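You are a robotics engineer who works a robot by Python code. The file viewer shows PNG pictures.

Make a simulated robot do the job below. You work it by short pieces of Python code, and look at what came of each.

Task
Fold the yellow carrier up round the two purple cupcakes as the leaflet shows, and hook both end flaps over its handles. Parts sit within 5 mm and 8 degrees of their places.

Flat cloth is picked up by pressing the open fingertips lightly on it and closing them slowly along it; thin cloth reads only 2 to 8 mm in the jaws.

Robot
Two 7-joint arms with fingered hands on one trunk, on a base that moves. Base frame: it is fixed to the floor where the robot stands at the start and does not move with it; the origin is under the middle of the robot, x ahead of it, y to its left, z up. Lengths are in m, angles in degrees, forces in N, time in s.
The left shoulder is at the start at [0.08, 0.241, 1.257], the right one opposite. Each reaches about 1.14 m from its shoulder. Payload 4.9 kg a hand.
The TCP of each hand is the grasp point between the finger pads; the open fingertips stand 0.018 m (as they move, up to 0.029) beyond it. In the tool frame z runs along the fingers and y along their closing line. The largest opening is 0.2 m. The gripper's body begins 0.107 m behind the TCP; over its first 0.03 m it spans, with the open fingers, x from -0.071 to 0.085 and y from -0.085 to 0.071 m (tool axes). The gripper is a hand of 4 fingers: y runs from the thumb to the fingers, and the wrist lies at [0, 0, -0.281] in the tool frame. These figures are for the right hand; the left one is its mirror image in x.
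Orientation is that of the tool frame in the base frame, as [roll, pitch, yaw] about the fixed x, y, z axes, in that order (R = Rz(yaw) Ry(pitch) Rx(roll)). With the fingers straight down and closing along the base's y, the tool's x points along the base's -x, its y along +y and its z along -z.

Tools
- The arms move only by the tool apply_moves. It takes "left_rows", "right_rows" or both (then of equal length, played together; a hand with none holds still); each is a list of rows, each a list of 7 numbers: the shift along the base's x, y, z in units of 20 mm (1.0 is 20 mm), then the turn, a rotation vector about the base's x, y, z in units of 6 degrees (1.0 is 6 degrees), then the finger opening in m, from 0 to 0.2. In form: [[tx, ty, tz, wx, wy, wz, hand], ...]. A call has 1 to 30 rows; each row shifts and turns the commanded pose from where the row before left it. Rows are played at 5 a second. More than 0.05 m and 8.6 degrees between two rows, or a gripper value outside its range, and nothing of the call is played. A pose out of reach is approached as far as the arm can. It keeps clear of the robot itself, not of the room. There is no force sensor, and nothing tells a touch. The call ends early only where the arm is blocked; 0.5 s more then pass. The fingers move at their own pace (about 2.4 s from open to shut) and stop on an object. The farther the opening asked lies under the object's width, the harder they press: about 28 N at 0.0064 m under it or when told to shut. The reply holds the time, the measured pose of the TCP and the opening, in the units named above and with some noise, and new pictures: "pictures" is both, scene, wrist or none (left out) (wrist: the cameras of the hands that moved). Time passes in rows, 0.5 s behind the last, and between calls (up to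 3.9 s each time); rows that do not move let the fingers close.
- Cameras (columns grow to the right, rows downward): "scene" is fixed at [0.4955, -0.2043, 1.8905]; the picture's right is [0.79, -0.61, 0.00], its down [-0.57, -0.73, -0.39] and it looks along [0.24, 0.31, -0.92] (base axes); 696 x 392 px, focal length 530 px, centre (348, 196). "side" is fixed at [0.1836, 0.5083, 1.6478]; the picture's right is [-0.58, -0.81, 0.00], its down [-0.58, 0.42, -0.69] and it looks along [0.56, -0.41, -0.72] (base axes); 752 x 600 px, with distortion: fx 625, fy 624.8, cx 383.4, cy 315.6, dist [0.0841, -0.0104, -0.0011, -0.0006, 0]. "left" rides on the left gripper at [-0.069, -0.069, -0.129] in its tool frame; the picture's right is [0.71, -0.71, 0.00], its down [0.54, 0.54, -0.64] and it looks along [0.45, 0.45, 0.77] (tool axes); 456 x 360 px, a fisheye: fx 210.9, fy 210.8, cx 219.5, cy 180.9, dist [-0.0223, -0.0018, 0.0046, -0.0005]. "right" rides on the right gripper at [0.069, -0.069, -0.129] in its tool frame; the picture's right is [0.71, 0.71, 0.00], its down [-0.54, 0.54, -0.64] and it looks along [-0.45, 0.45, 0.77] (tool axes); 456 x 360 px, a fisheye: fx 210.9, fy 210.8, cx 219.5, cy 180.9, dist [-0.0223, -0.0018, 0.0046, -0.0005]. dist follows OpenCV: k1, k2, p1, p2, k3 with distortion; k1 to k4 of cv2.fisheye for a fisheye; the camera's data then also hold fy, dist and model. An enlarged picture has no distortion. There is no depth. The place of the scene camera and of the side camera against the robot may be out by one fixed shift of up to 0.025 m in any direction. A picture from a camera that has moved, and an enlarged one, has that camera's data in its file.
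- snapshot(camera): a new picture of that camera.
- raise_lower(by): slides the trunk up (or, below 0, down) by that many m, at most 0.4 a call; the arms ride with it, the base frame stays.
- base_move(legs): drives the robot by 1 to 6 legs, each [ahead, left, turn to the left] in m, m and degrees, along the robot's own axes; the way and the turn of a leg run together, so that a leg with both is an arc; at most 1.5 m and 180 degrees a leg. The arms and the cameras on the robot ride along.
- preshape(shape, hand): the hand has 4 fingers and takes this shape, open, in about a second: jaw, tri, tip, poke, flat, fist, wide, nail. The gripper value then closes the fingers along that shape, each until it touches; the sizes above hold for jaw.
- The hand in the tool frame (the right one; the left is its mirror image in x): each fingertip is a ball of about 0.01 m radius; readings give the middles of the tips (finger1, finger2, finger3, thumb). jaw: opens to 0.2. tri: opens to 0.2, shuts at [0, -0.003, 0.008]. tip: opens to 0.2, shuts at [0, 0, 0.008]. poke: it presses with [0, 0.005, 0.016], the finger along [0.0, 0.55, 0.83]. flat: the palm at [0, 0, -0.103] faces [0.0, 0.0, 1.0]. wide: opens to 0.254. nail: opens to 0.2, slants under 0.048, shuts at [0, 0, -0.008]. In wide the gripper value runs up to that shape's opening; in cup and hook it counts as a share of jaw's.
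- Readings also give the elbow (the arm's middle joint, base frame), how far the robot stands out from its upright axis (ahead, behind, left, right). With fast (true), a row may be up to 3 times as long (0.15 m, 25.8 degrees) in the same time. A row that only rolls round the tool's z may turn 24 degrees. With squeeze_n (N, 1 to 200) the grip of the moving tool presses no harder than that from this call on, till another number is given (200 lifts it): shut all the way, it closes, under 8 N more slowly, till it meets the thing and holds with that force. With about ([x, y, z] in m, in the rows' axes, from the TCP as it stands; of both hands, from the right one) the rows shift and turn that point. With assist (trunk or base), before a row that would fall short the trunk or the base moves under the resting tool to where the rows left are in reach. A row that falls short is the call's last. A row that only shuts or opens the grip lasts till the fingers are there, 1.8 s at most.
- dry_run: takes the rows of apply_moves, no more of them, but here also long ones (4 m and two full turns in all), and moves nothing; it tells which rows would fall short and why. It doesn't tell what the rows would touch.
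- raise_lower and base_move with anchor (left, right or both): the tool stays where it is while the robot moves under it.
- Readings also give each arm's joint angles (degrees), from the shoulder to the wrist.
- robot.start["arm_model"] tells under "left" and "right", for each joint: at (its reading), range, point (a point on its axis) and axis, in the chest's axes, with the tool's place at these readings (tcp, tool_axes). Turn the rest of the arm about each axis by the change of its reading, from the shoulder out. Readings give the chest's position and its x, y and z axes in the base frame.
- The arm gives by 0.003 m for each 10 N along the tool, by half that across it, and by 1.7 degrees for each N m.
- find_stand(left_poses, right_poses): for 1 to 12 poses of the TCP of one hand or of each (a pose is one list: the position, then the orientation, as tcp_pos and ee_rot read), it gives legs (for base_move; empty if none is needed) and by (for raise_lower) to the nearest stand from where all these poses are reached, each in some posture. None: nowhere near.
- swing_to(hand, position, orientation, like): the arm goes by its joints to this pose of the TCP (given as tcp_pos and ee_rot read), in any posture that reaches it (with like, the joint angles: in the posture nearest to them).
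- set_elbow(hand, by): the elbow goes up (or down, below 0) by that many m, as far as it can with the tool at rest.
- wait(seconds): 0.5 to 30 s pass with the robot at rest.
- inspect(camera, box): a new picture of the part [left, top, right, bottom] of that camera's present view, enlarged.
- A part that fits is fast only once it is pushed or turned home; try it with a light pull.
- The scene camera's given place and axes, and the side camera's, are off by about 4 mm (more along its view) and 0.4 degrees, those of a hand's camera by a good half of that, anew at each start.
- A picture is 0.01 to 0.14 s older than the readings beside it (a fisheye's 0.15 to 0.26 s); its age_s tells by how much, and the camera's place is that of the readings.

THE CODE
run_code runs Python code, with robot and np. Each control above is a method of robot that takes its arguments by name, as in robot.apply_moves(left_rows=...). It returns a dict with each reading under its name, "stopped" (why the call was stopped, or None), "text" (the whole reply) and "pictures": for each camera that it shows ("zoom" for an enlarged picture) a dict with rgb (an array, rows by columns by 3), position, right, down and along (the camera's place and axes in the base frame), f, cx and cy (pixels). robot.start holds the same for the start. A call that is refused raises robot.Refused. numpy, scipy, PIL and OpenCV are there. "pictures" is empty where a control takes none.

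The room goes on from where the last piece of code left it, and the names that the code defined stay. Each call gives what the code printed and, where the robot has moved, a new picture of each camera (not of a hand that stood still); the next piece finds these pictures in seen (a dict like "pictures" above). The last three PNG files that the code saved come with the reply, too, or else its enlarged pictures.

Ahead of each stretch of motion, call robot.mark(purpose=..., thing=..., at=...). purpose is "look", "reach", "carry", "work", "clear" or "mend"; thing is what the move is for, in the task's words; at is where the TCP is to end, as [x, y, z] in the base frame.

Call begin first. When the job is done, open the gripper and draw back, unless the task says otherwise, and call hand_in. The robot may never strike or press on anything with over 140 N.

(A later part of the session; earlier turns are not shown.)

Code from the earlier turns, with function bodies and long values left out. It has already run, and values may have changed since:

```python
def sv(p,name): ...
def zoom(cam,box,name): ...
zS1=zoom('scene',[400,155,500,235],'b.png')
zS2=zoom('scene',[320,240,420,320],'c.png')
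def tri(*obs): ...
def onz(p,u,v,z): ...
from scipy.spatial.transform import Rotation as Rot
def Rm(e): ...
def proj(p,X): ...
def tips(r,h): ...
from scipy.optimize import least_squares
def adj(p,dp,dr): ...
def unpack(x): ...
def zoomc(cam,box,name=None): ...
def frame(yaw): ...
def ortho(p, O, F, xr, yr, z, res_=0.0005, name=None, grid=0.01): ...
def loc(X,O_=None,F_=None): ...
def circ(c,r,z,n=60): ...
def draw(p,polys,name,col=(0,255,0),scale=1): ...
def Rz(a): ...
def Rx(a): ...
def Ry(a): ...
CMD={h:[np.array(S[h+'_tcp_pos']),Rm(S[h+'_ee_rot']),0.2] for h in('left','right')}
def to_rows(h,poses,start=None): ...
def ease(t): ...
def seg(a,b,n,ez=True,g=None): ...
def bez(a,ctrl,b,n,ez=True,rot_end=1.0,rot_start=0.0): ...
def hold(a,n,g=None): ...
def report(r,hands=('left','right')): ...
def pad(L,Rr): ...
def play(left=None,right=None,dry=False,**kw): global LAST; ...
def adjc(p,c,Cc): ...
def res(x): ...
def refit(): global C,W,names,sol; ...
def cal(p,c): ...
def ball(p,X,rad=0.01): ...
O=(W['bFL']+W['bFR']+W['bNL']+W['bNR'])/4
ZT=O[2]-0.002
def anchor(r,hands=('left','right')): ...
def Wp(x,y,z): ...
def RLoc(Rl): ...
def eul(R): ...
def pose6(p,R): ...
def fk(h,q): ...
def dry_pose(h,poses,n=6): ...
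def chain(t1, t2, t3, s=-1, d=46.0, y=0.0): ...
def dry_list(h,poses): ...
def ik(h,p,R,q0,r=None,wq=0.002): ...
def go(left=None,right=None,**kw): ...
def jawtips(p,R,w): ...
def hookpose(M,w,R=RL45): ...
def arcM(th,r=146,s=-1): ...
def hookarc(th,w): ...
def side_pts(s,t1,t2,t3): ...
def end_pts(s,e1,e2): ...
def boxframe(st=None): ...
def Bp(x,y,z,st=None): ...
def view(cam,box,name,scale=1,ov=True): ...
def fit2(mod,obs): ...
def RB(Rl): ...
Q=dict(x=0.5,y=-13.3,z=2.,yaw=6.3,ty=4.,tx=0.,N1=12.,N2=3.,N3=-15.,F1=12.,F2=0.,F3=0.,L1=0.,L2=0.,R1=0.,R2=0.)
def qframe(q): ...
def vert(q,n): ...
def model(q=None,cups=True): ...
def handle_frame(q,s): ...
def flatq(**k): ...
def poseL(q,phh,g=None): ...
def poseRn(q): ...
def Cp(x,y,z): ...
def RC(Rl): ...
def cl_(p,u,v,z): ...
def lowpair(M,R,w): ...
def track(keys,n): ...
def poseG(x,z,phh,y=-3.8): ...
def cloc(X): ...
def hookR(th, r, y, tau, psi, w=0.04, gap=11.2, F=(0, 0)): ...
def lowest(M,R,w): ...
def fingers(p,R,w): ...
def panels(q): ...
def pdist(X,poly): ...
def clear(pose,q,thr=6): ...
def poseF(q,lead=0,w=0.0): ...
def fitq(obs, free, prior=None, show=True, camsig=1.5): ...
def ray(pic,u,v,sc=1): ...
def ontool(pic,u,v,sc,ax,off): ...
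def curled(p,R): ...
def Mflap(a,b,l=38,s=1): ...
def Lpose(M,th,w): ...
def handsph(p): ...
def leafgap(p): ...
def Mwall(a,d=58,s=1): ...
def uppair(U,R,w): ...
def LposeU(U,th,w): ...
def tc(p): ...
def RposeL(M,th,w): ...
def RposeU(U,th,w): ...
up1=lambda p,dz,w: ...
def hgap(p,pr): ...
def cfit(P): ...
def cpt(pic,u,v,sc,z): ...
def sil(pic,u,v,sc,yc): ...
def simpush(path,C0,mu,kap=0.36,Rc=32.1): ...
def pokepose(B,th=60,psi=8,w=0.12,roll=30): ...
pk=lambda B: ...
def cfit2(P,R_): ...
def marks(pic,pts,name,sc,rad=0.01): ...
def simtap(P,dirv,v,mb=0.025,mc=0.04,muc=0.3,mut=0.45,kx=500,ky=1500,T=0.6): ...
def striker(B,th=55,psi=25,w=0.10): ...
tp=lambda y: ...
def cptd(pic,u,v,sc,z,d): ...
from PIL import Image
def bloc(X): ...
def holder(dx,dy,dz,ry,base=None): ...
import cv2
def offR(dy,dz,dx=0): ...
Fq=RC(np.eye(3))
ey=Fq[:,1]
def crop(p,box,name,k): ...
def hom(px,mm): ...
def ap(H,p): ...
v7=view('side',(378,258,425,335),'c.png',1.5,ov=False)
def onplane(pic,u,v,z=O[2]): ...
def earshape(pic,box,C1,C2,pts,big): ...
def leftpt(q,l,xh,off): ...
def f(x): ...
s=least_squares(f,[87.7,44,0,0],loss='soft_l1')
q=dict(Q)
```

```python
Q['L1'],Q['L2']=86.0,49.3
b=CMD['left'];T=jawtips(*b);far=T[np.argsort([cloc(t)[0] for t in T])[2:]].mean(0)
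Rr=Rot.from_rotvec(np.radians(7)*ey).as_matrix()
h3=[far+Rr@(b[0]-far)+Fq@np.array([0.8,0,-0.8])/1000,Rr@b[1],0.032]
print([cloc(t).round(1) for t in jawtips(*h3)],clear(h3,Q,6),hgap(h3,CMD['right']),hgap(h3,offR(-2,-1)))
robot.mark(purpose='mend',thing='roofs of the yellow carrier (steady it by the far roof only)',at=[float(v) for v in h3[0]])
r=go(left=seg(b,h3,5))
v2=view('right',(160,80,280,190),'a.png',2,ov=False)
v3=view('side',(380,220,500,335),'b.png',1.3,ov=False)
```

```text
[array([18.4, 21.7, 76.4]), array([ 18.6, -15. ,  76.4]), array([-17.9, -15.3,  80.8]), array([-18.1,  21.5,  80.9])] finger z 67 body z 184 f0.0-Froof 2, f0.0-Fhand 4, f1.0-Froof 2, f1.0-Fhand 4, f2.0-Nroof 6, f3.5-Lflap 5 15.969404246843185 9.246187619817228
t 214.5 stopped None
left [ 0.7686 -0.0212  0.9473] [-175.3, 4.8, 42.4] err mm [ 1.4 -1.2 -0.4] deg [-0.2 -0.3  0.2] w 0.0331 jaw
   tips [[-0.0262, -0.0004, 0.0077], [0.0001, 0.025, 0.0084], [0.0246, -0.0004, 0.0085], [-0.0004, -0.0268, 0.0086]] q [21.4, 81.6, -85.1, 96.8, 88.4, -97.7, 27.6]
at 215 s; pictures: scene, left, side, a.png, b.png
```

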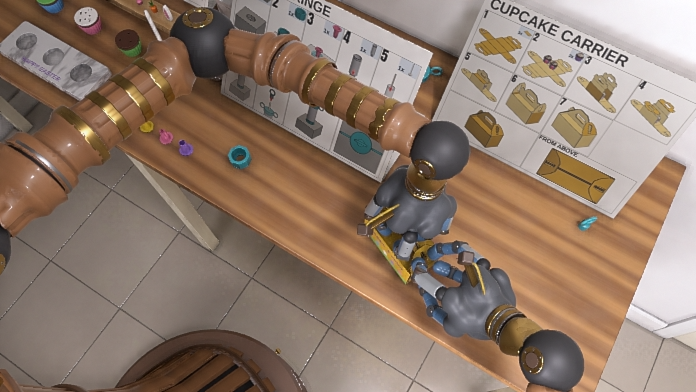

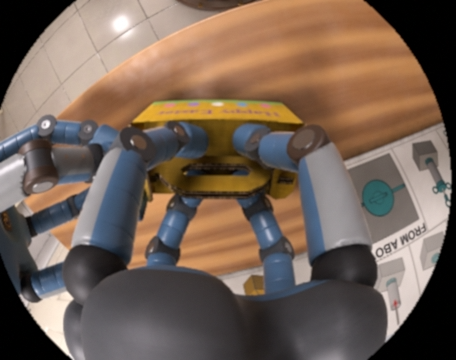

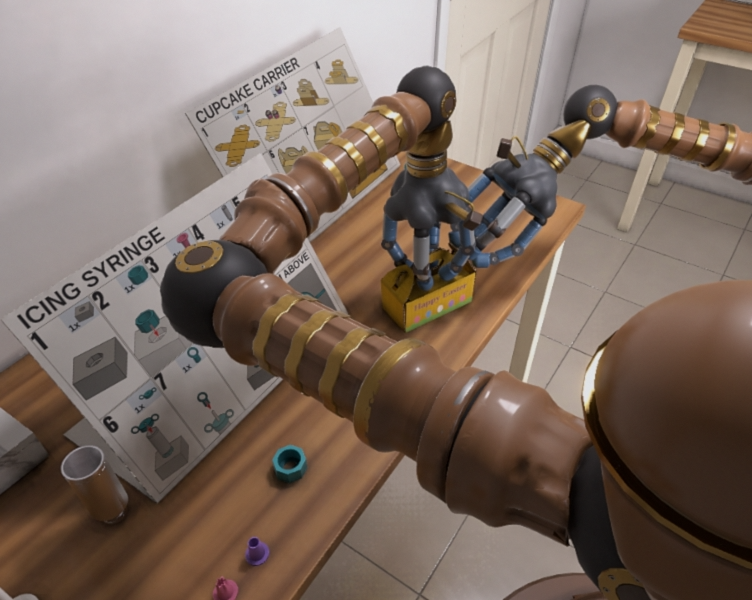

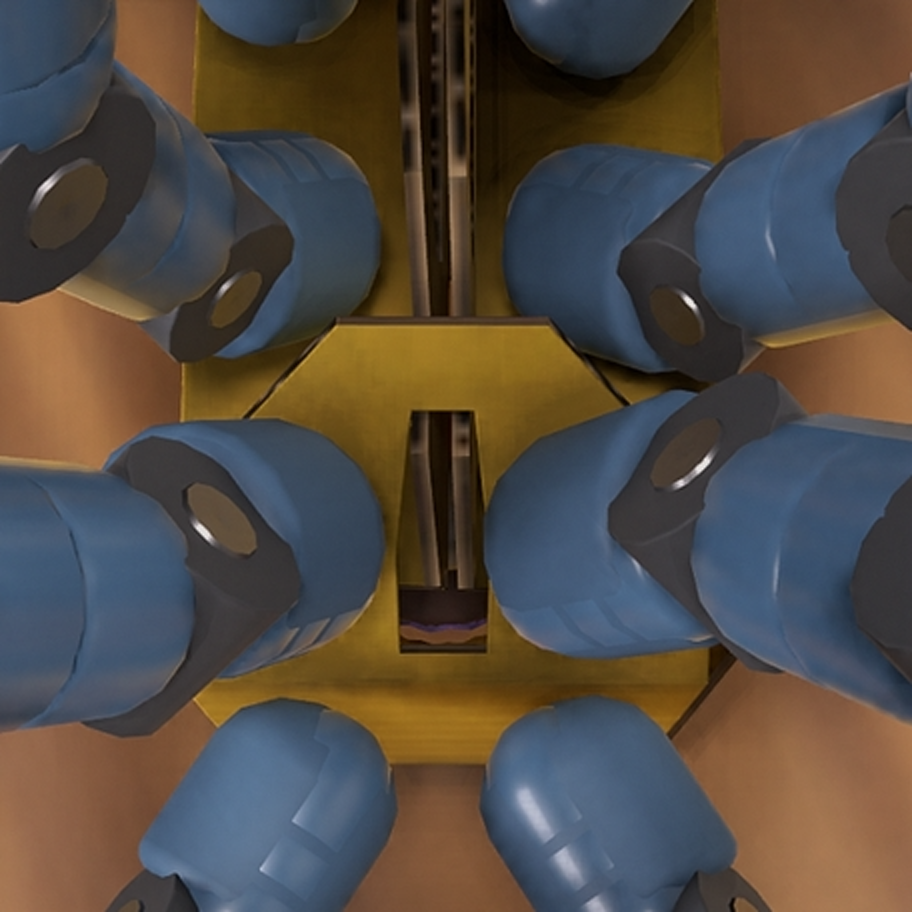

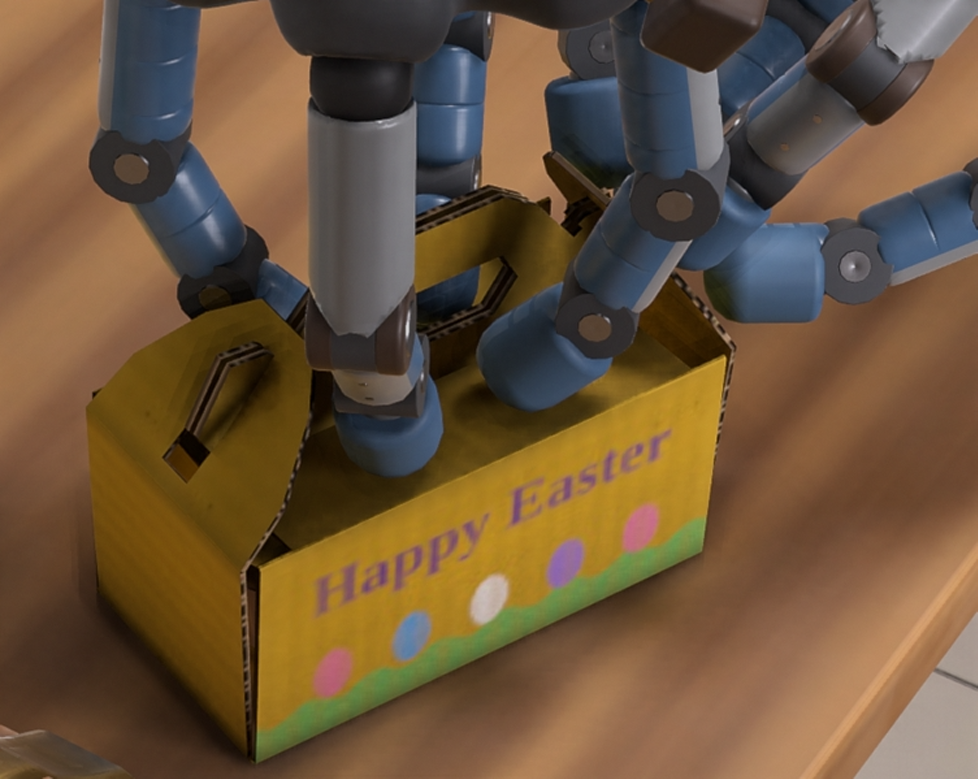

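```python
b=CMD['left'];T=jawtips(*b);idx=np.argsort([cloc(t)[0] for t in T]);near=T[idx[:2]].mean(0)
Rr=Rot.from_rotvec(np.radians(-13)*ey).as_matrix();ny=cloc(near)[1]
def nearpose(x,z): return [Cp(x,ny,z)+Rr@(b[0]-near),Rr@b[1],0.032]
h4=nearpose(-15.5,76.2);h5=nearpose(-19.0,76.4)
mid=(b[0]+h4[0])/2+np.array([0,0,0.0055])
rl=bez(b,[mid],h4,7,rot_end=0.85)+hold(h4,1)+seg(h4,h5,4)
for p in rl: print([cloc(t).round(1).tolist() for t in jawtips(*p)[[0,3]]],clear(p,Q,2.5),hgap(p,CMD['right']).round(0),hgap(p,offR(-2,-1)).round(0))
_=play(left=rl,dry=True)
```

```text
[[18.7, 21.7, 77.8], [-17.9, 21.5, 81.3]] finger z 69 body z 188  16.0 9.0
[[19.2, 21.7, 79.5], [-17.5, 21.5, 81.5]] finger z 70 body z 193  16.0 10.0
[[19.7, 21.7, 80.9], [-17.0, 21.5, 81.2]] finger z 72 body z 197  17.0 10.0
[[20.2, 21.7, 81.7], [-16.5, 21.5, 80.3]] finger z 71 body z 195  17.0 10.0
[[20.6, 21.7, 81.7], [-16.0, 21.5, 78.8]] finger z 70 body z 190  17.0 10.0
[[20.9, 21.7, 81.1], [-15.7, 21.5, 77.2]] finger z 68 body z 187  17.0 10.0
[[20.9, 21.7, 80.1], [-15.6, 21.5, 76.2]] finger z 67 body z 186 f2.0-Nroof 2, f3.0-Nroof 2 16.0 9.0
[[20.9, 21.7, 80.1], [-15.6, 21.5, 76.2]] finger z 67 body z 186 f2.0-Nroof 2, f3.0-Nroof 2 16.0 9.0
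[[20.4, 21.7, 80.1], [-16.2, 21.5, 76.2]] finger z 67 body z 186 f2.0-Nroof 2, f3.0-Nroof 2 16.0 9.0
[[19.2, 21.7, 80.2], [-17.4, 21.5, 76.3]] finger z 67 body z 186 f2.0-Nroof 1, f3.0-Nroof 2 16.0 9.0
[[18.0, 21.7, 80.2], [-18.6, 21.5, 76.4]] finger z 67 body z 186 f2.0-Nroof 1, f3.0-Nroof 1 16.0 9.0
[[17.4, 21.7, 80.3], [-19.1, 21.5, 76.4]] finger z 67 body z 186 f2.0-Nroof 1, f3.0-Nroof 1 16.0 9.0
left_rows 12 max step 0.0012 m 2.7 deg
every row is in reach
left fingertips at the last pose, as now bent (base frame): [[0.746, -0.038, 0.935], [0.782, -0.039, 0.938], [0.784, -0.004, 0.938], [0.748, -0.001, 0.934]]
at 215 s; pictures: scene, side
```

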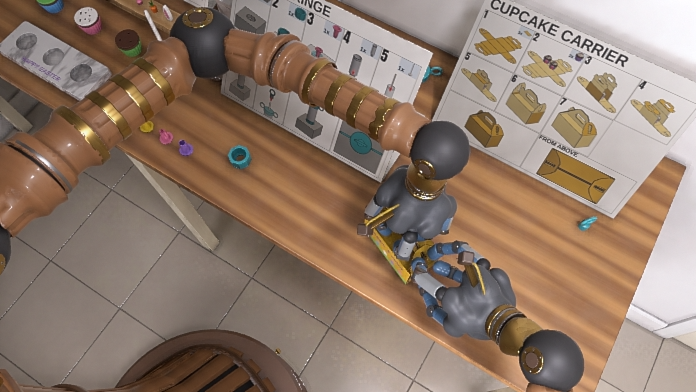

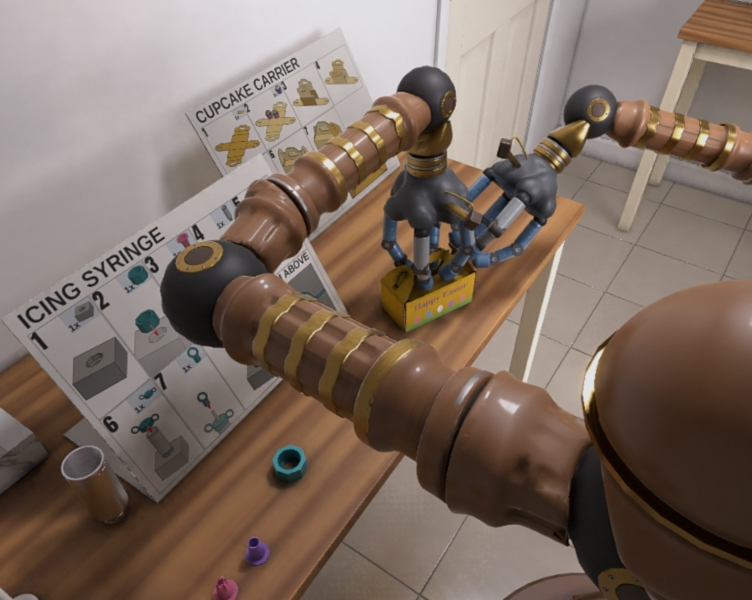

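```python
robot.mark(purpose='mend',thing='near roof of the yellow carrier (draw it outward to clear the end wall)',at=[float(v) for v in h5[0]])
r=go(left=rl)
v2=view('right',(160,80,280,190),'a.png',2,ov=False)
v3=view('side',(380,220,500,335),'b.png',1.3,ov=False)
```

```text
t 217.4 stopped None
left [ 0.7657 -0.0207  0.9482] [175.9, -4.2, 42.1] err mm [ 1.3 -0.9  0.9] deg [ 0.1  0.1 -0. ] w 0.031 jaw
   tips [[-0.0256, -0.0004, 0.0081], [0.0, 0.026, 0.0094], [0.0256, -0.0005, 0.0081], [0.0002, -0.0241, 0.0074]] q [24.2, 82.7, -87.5, 107.7, 77.7, -93.4, 34.5]
at 217 s; pictures: scene, left, side, a.png, b.png
```

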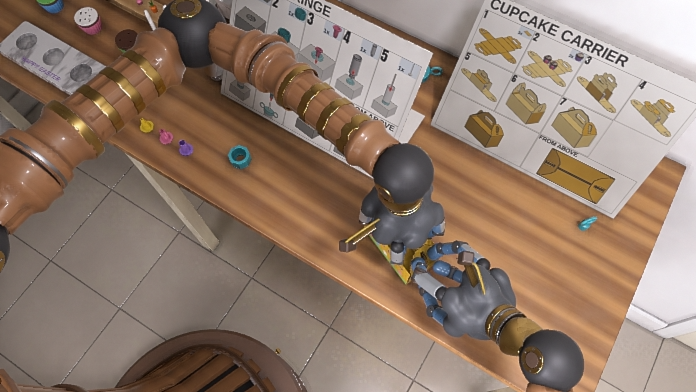

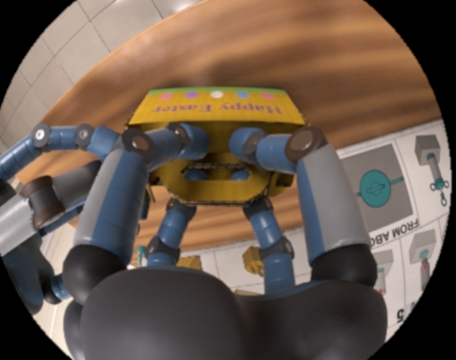

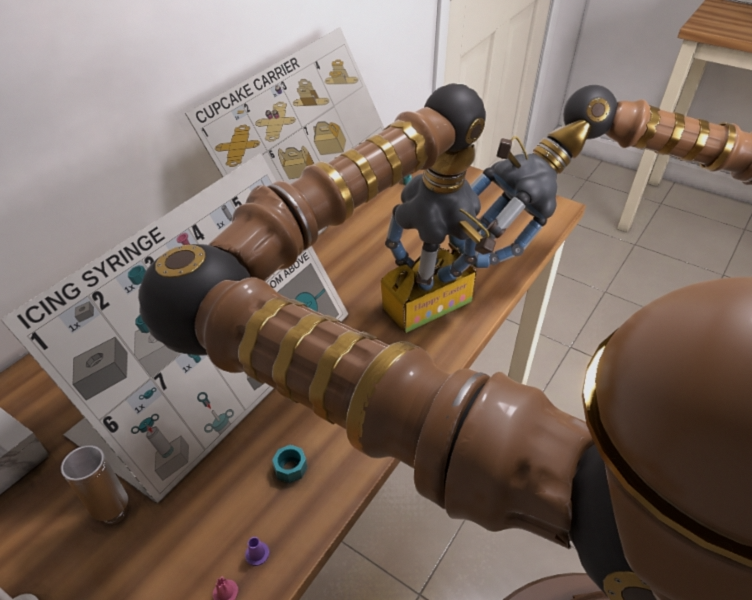

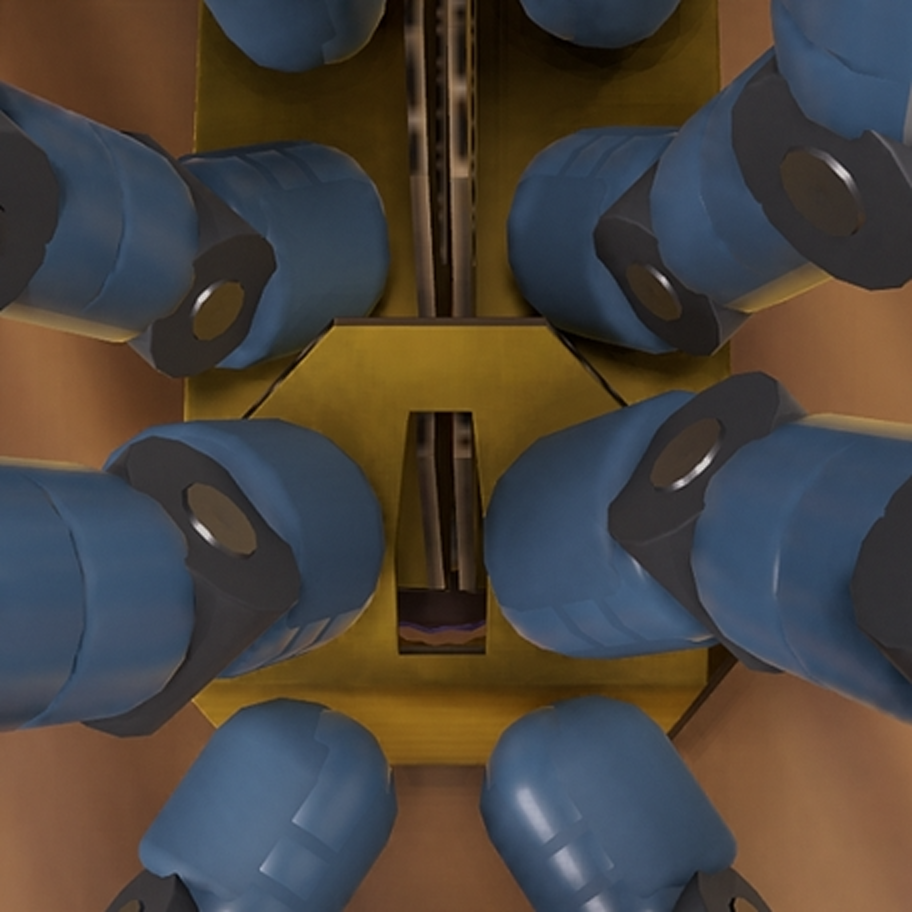

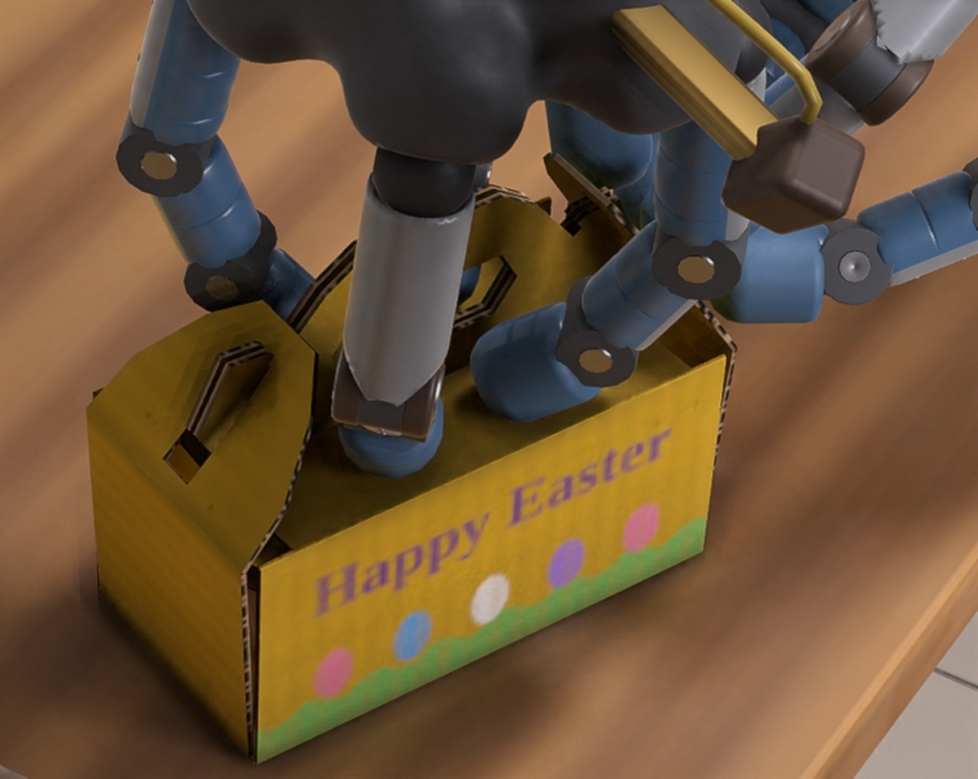

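```python
b=CMD['left'];R0=Rot.from_rotvec(np.radians(6)*ey).as_matrix()@b[1]
def rimpose(x,yc,z,tilt,w,tx=0):
    R=Rot.from_rotvec(np.radians(tilt)*ey).as_matrix()@R0
    T=jawtips(np.zeros(3),R,w);idx=np.argsort(T@Fq[:,0]);return [Cp(x,yc,z)-T[idx[:2]].mean(0),R,w]
for w in (0.05,0.056,0.064):
  for yc in (0,2):
    for tilt in (-3,-5):
      p=rimpose(-33,yc,77,tilt,w)
      print(w,yc,tilt,cloc(jawtips(*p)[0]).round(1),clear(p,Q,5),hgap(p,CMD['right']).round(0),hgap(p,offR(-2,-1)).round(0))
```

```text
0.05 0 -3 [16.3 25.1 79.6] finger z 68 body z 191 f0.0-Nhand 5, f0.0-Fhand 2, f0.5-Lflap 1, f1.0-Fhand 2, f1.6-Rflap 4, f2.0-Nwall 0, f2.0-Nroof 0, f3.0-Nwall 0, f3.0-Nroof 0 9.0 2.0
0.05 0 -5 [16.1 25.1 81.3] finger z 68 body z 188 f0.0-Nhand 5, f0.0-Fhand 2, f0.5-Lflap 1, f1.0-Fhand 2, f1.6-Rflap 4, f2.0-Nwall 0, f2.0-Nroof 0, f3.0-Nwall 0, f3.0-Nroof 0 10.0 2.0
0.05 2 -3 [16.3 27.1 79.6] finger z 68 body z 191 f0.0-Nhand 5, f0.0-Fhand 2, f0.5-Lflap -0, f1.0-Fhand 2, f2.0-Nwall 0, f2.0-Nroof 0, f3.0-Nwall 0, f3.0-Nroof 0 11.0 4.0
0.05 2 -5 [16.1 27.1 81.3] finger z 68 body z 188 f0.0-Nhand 5, f0.0-Fhand 2, f0.5-Lflap -1, f1.0-Fhand 2, f2.0-Nwall 0, f2.0-Nroof 0, f3.0-Nwall 0, f3.0-Nroof 0 12.0 4.0
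0.056 0 -3 [20.5 27.2 79.8] finger z 68 body z 191 f0.5-Lflap 2, f2.0-Nwall 0, f2.0-Nroof 0, f3.0-Nwall 0, f3.0-Nroof 0 9.0 2.0
0.056 0 -5 [20.4 27.2 81.7] finger z 68 body z 188 f0.5-Lflap 2, f1.5-Rflap 5, f2.0-Nwall 0, f2.0-Nroof 0, f3.0-Nwall 0, f3.0-Nroof 0 9.0 2.0
0.056 2 -3 [20.5 29.2 79.8] finger z 68 body z 191 f0.5-Lflap 1, f2.0-Nwall 0, f2.0-Nroof 0, f3.0-Nwall 0, f3.0-Nroof 0 11.0 3.0
0.056 2 -5 [20.4 29.2 81.7] finger z 68 body z 188 f0.4-Lflap 0, f2.0-Nwall 0, f2.0-Nroof 0, f3.0-Nwall 0, f3.0-Nroof 0 11.0 4.0
0.064 0 -3 [26.1 30.1 80.1] finger z 68 body z 191 f0.4-Lflap 4, f1.0-Froof 5, f2.0-Nwall 0, f2.0-Nroof 0, f3.0-Nwall 0, f3.0-Nroof 0 9.0 2.0
0.064 0 -5 [26.  30.1 82.2] finger z 68 body z 189 f0.4-Lflap 4, f2.0-Nwall 0, f2.0-Nroof 0, f3.0-Nwall 0, f3.0-Nroof 0 9.0 2.0
0.064 2 -3 [26.1 32.1 80.1] finger z 68 body z 191 f0.4-Lflap 2, f1.0-Froof 5, f2.0-Nwall 0, f2.0-Nroof 0, f3.0-Nwall 0, f3.0-Nroof 0 11.0 4.0
0.064 2 -5 [26.  32.1 82.2] finger z 68 body z 189 f0.4-Lflap 2, f2.0-Nwall 0, f2.0-Nroof 0, f3.0-Nwall 0, f3.0-Nroof 0 11.0 4.0
at 217 s; pictures: none, as the robot has not moved
```

```python
g1=[b[0]+np.array([0,0,0.0062]),b[1],0.032]
g2=rimpose(-30,1,83,-4.5,0.062);g3=rimpose(-30,1,77.8,-4.5,0.062);g4=rimpose(-33.2,1,77.8,-4.5,0.062)
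rl=seg(b,g1,2)+seg([g1[0],g1[1],0.062],g2,3)+seg(g2,g3,3)+seg(g3,g4,4)
robot.mark(purpose='mend',thing='near wall of the yellow carrier (draw its rim outward to clear the end wall)',at=[float(v) for v in g4[0]])
r=go(left=rl)
v2=view('right',(160,80,280,190),'a.png',2,ov=False)
v3=view('side',(380,220,500,335),'b.png',1.3,ov=False)
```

```text
t 220.1 stopped None
left [ 0.7629 -0.021   0.948 ] [177.0, -2.9, 42.1] err mm [ 2.   0.7 -1.1] deg [-0.1  0.3  0. ] w 0.0623 jaw
   tips [[-0.0402, 0.0016, 0.0069], [0.0004, 0.0412, 0.008], [0.0416, 0.0005, 0.0077], [0.0, -0.0405, 0.0085]] q [23.8, 83.1, -87.5, 106.8, 79.8, -93.6, 34.3]
at 220 s; pictures: scene, left, side, a.png, b.png
```

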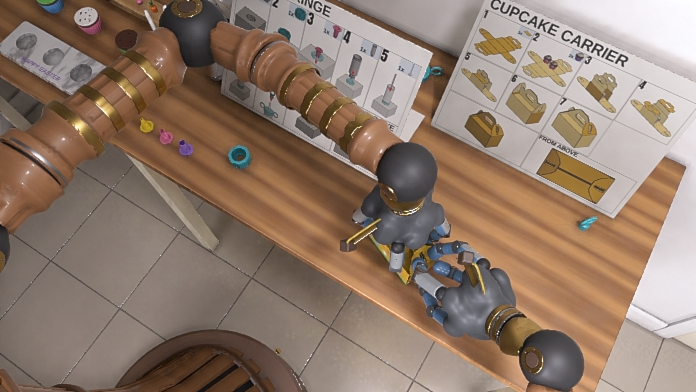

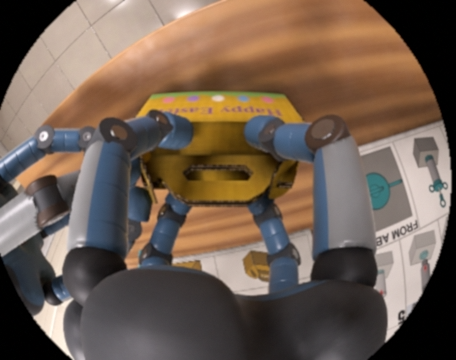

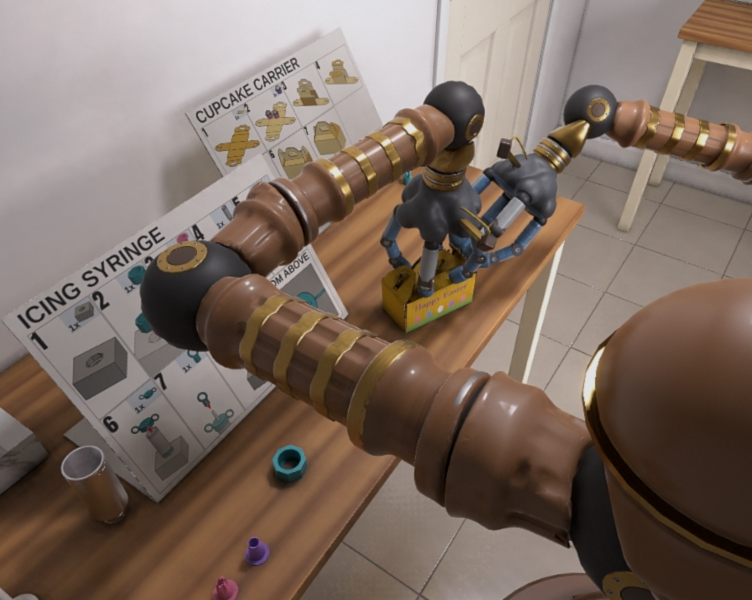

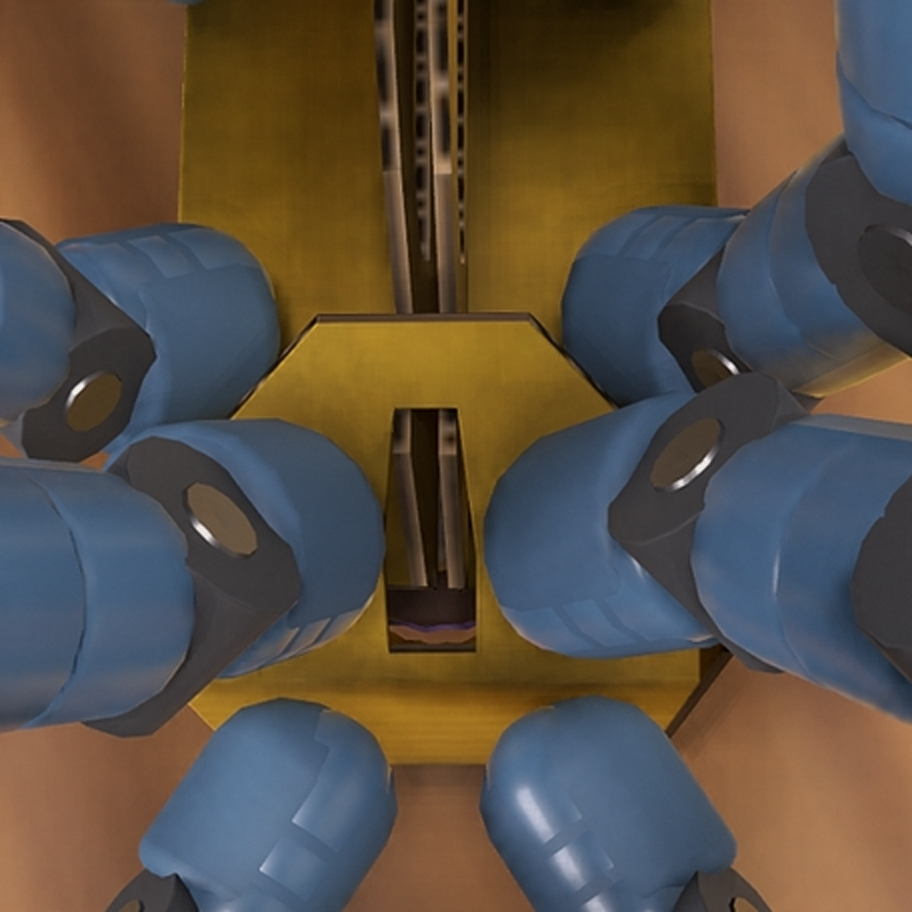

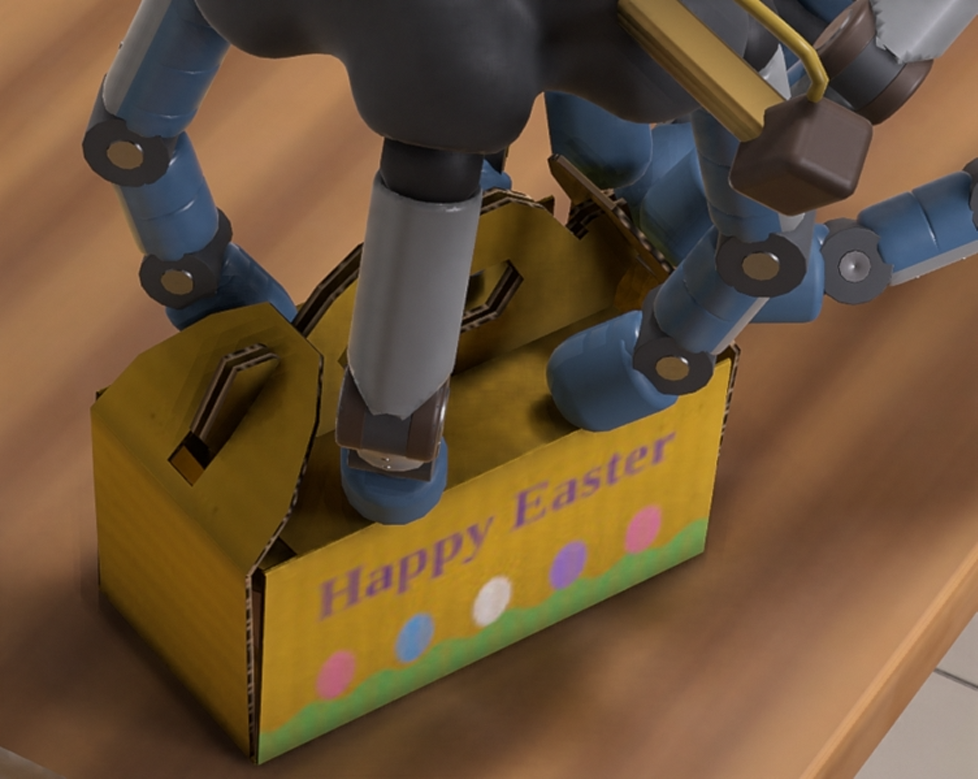

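```python
g5=rimpose(-33.0,1,77.4,0.3,0.062)
g6=[g5[0]+Fq@np.array([-0.0003,0,0]),g5[1],0.0655]
print(clear(g6,Q,3),hgap(g6,CMD['right']))
r=go(left=seg(CMD['left'],g5,4)+seg(g5,g6,2))
v2=view('right',(160,80,280,190),'a.png',2,ov=False)
v3=view('side',(380,220,500,335),'b.png',1.3,ov=False)
v4=view('right',(195,110,240,170),'c.png',2,ov=False)
```

```text
finger z 68 body z 194 f0.0-Froof 2, f0.5-Lflap 3, f1.0-Froof 2, f2.0-Nwall 1, f2.0-Nroof 1, f3.0-Nwall 1, f3.0-Nroof 1 9.905384628695133
t 221.7 stopped None
left [ 0.7634 -0.0214  0.9474] [-179.4, 0.3, 42.0] err mm [1.8 0.3 1.1] deg [ 0.2  0.3 -0. ] w 0.0671 jaw
   tips [[-0.0428, -0.0004, 0.0078], [-0.0002, 0.0431, 0.0073], [0.0432, 0.0003, 0.0083], [-0.0004, -0.0431, 0.008]] q [22.8, 82.4, -86.6, 102.8, 83.7, -95.0, 31.5]
at 222 s; pictures: scene, left, side, a.png, b.png, c.png
```

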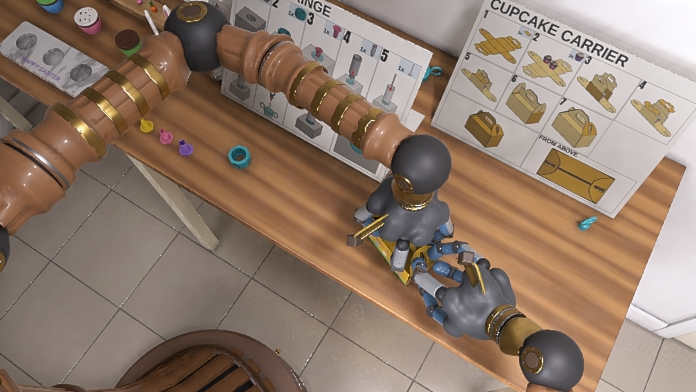

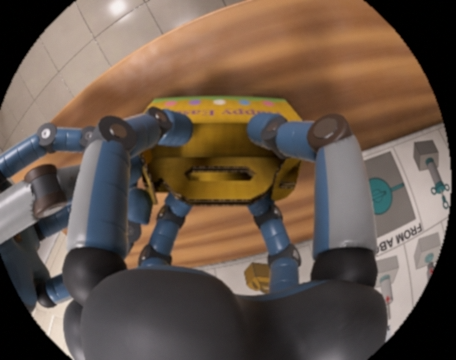

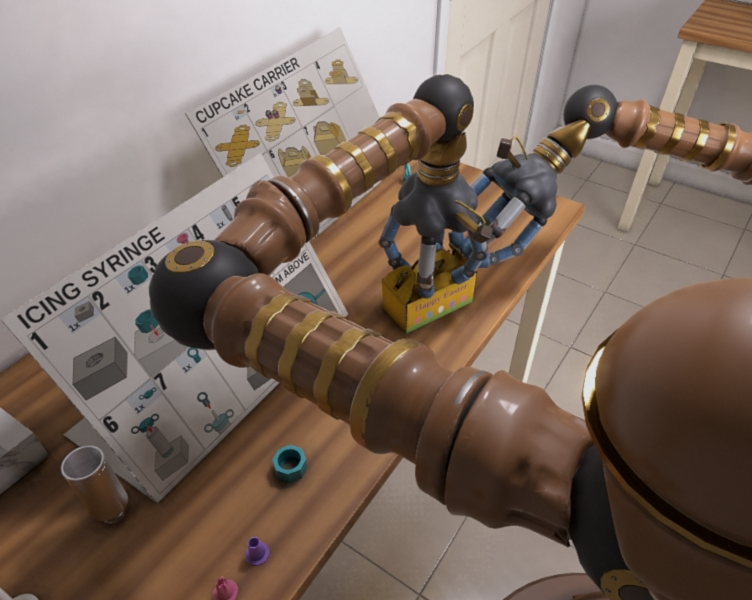

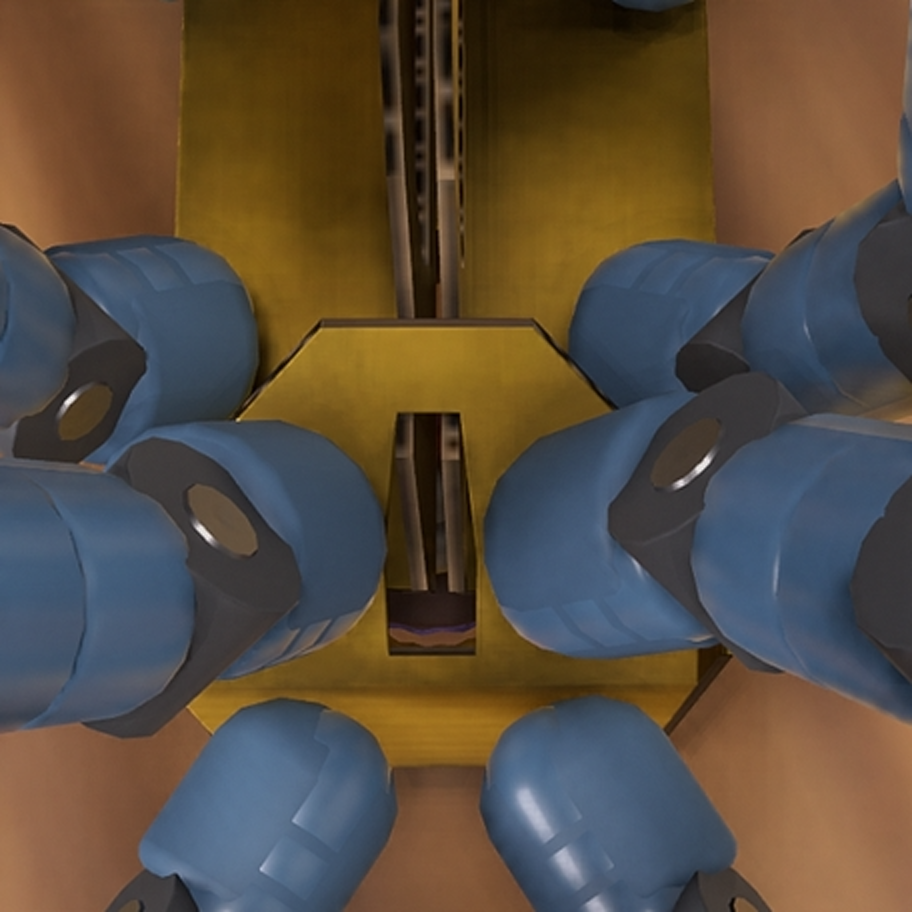

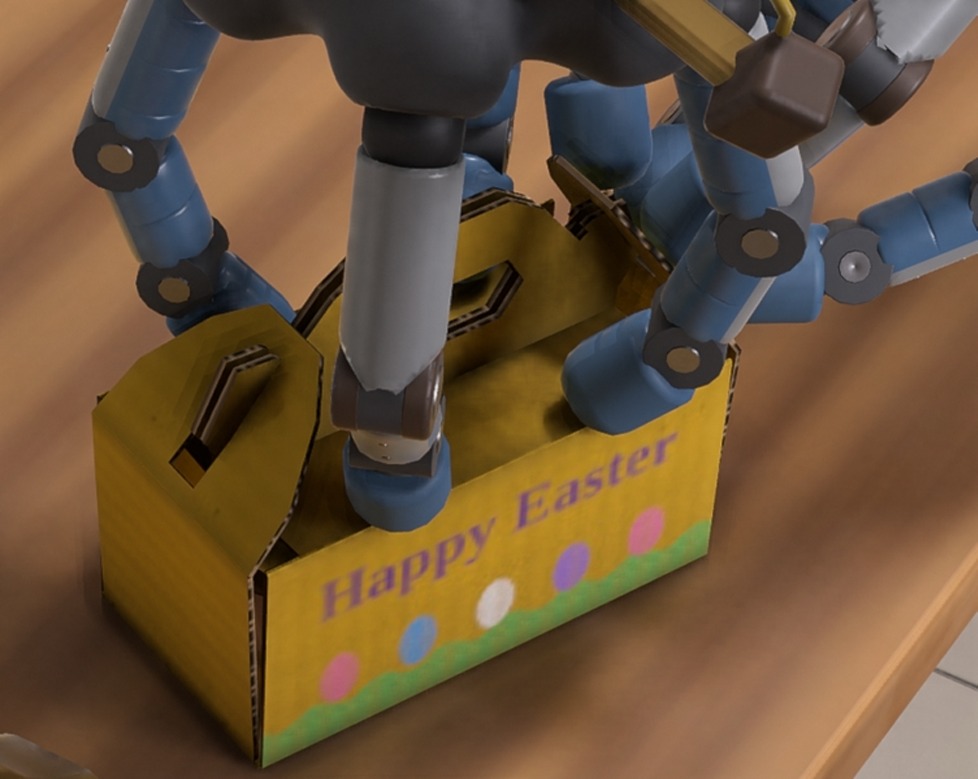

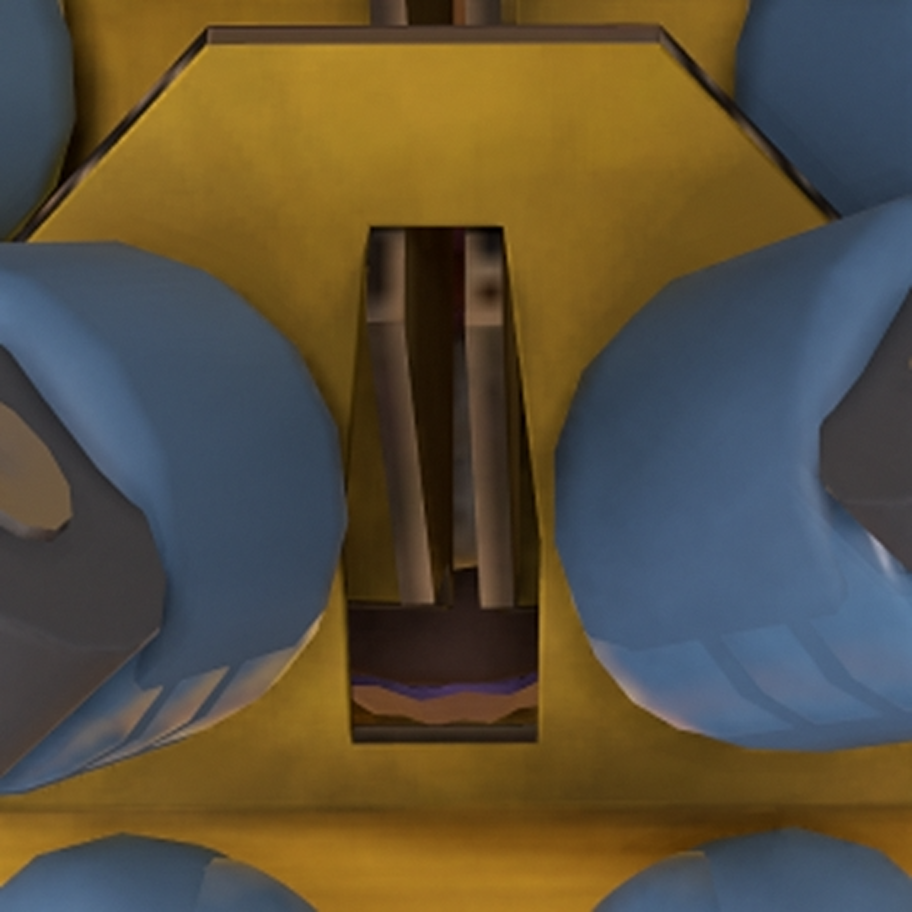

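```python
g7=[CMD['left'][0]+Fq@np.array([0.0002,0,-0.0003]),CMD['left'][1],0.069]
pA=offR(-7.4,-0.4,-1.4);pB=offR(-2.6,-1.2,-1.4)
rl=seg(CMD['left'],g7,2);rr=hold(CMD['right'],2)+seg(CMD['right'],pA,3,ez=False)+seg(pA,pB,5,ez=False)
rl+=hold(g7,len(rr)-len(rl))
print(hgap(g7,pB))
robot.mark(purpose='work',thing='right end flap of the yellow carrier (hook it over the handles)',at=[float(v) for v in pB[0]])
r=go(left=rl,right=rr)
v2=view('right',(160,80,280,190),'a.png',2,ov=False)
v3=view('side',(380,220,500,335),'b.png',1.3,ov=False)
v5=view('side',(440,238,470,268),'c.png',1.3,ov=False)
```

```text
3.3618117871303324
t 224.2 stopped None
left [ 0.7613 -0.0224  0.9456] [-179.4, 0.5, 42.0] err mm [-0.5 -0.7 -0.4] deg [ 0.   0.5 -0. ] w 0.0698 jaw
   tips [[-0.0401, 0.0008, 0.0077], [0.0006, 0.0404, 0.0071], [0.0409, 0.0003, 0.0074], [-0.0002, -0.043, 0.007]] q [22.8, 82.3, -86.7, 102.8, 83.7, -95.0, 31.5]
right [ 0.7617 -0.1004  0.9496] [-139.5, -32.9, 29.3] err mm [-0.3  0.6  0.8] deg [0.3 0.1 0.2] w 0.0243 jaw
   tips [[0.0222, 0.0002, 0.0084], [0.0007, 0.0216, 0.0085], [-0.0227, 0.0, 0.0083], [0.0006, -0.0209, 0.0079]] q [63.7, 63.6, -86.9, 113.1, 99.9, -64.5, 90.3]
at 224 s; pictures: scene, right, side, a.png, b.png, c.png
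```

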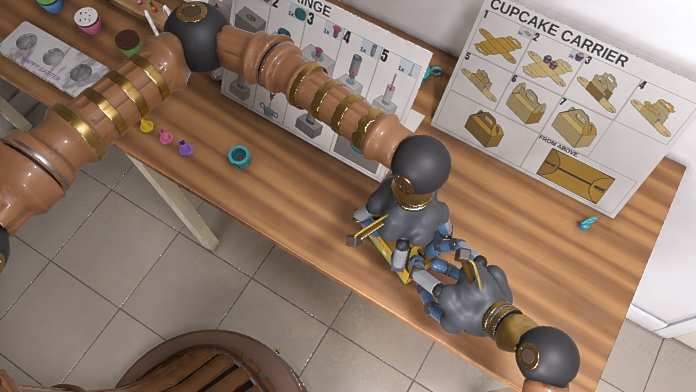

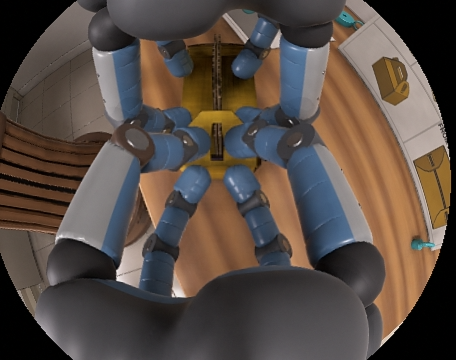

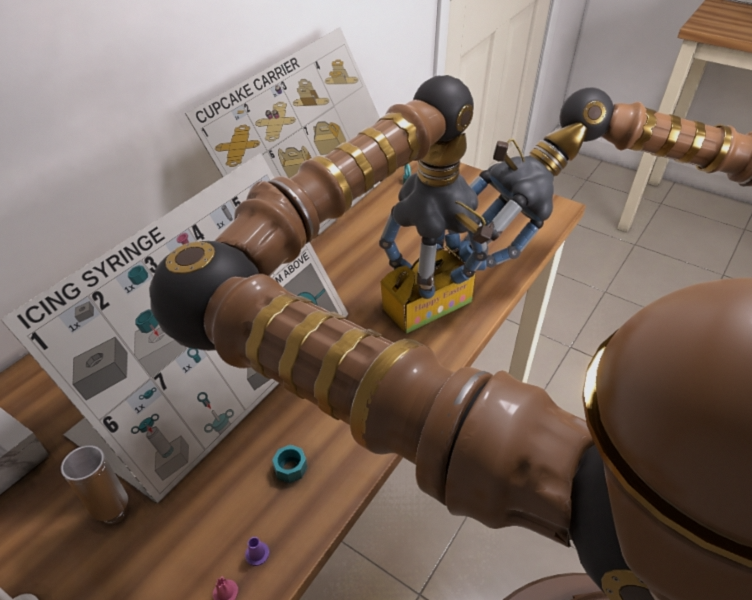

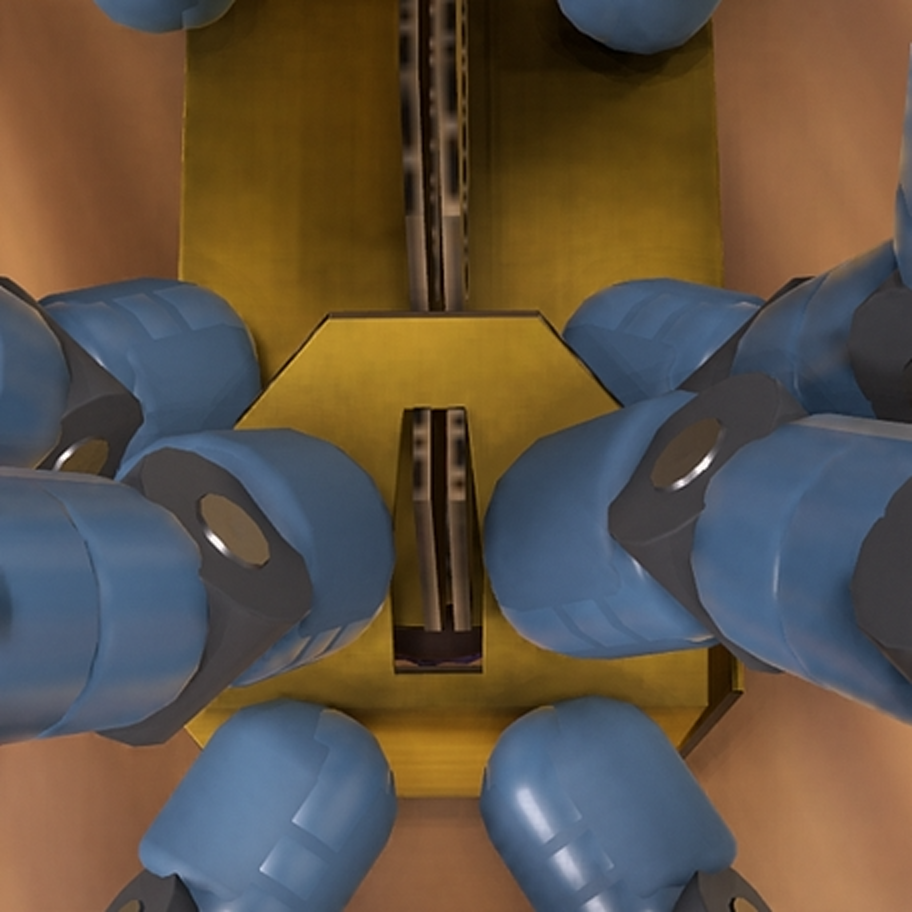

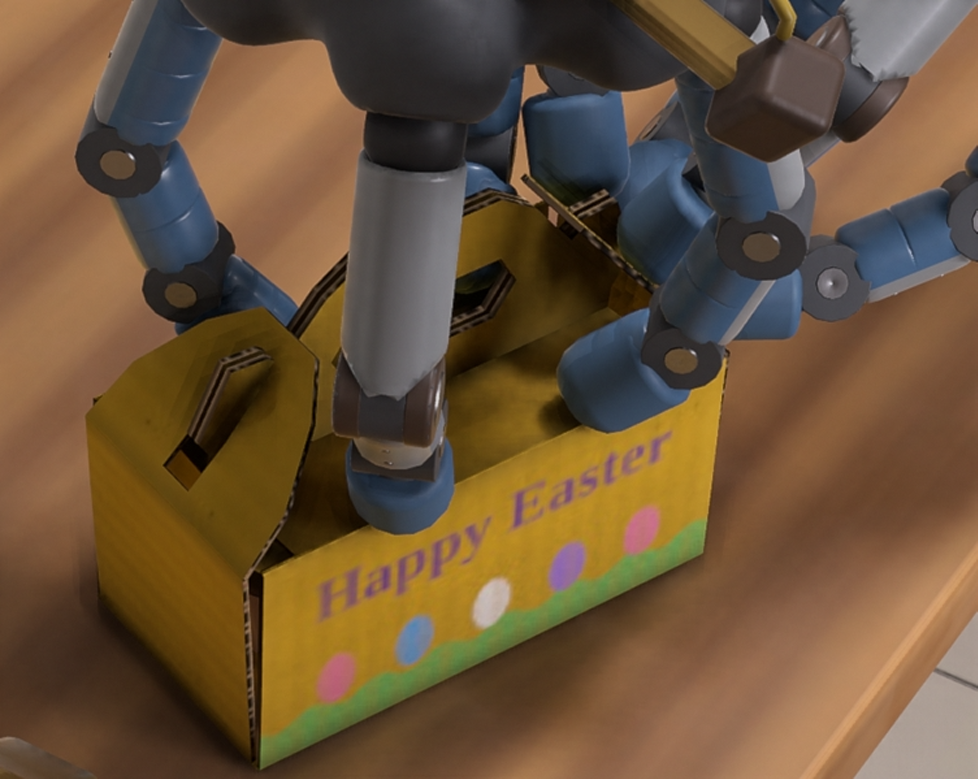

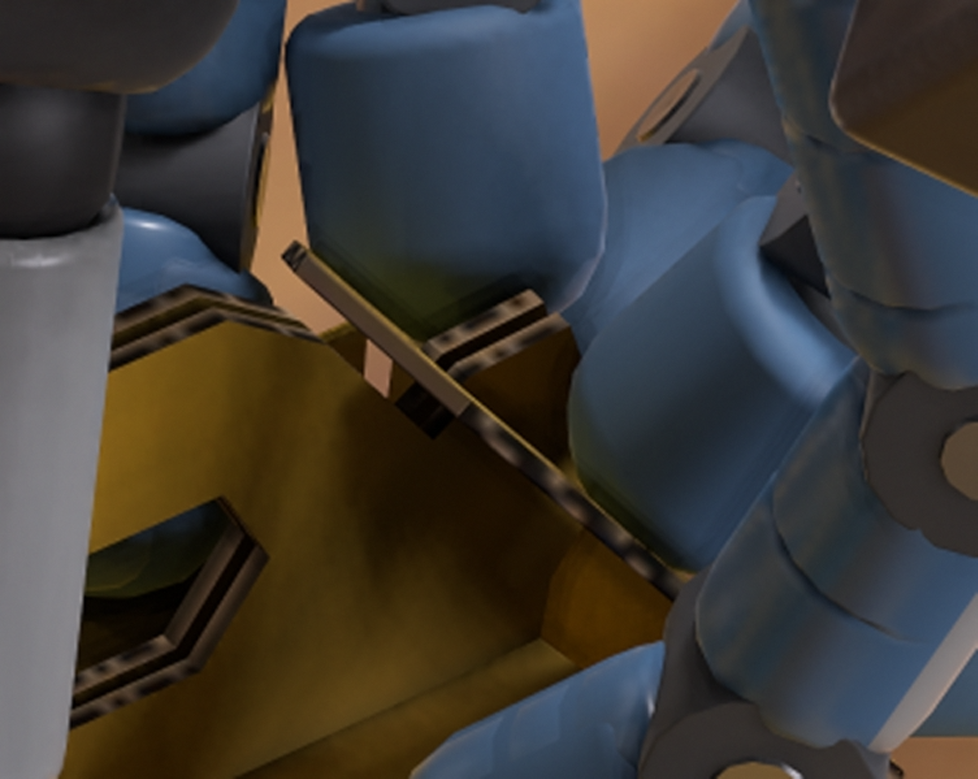

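```python
pC=offR(-1.4,-3.2,-1.4)
r=go(right=seg(CMD['right'],pC,3))
v2=view('right',(160,80,280,190),'a.png',2,ov=False)
v3=view('side',(380,220,500,335),'b.png',1.3,ov=False)
v5=view('side',(440,238,470,268),'c.png',1.3,ov=False)
```

```text
t 225.3 stopped None
right [ 0.762  -0.101   0.9494] [-139.6, -32.7, 29.3] err mm [-0.  -1.2  2.6] deg [0.2 0.2 0.1] w 0.0246 jaw
   tips [[0.0222, 0.0002, 0.0084], [0.0003, 0.0224, 0.0062], [-0.0215, -0.0006, 0.0079], [0.0006, -0.0222, 0.009]] q [63.6, 63.4, -87.0, 112.9, 99.8, -64.5, 90.2]
at 225 s; pictures: scene, side, a.png, b.png, c.png
```

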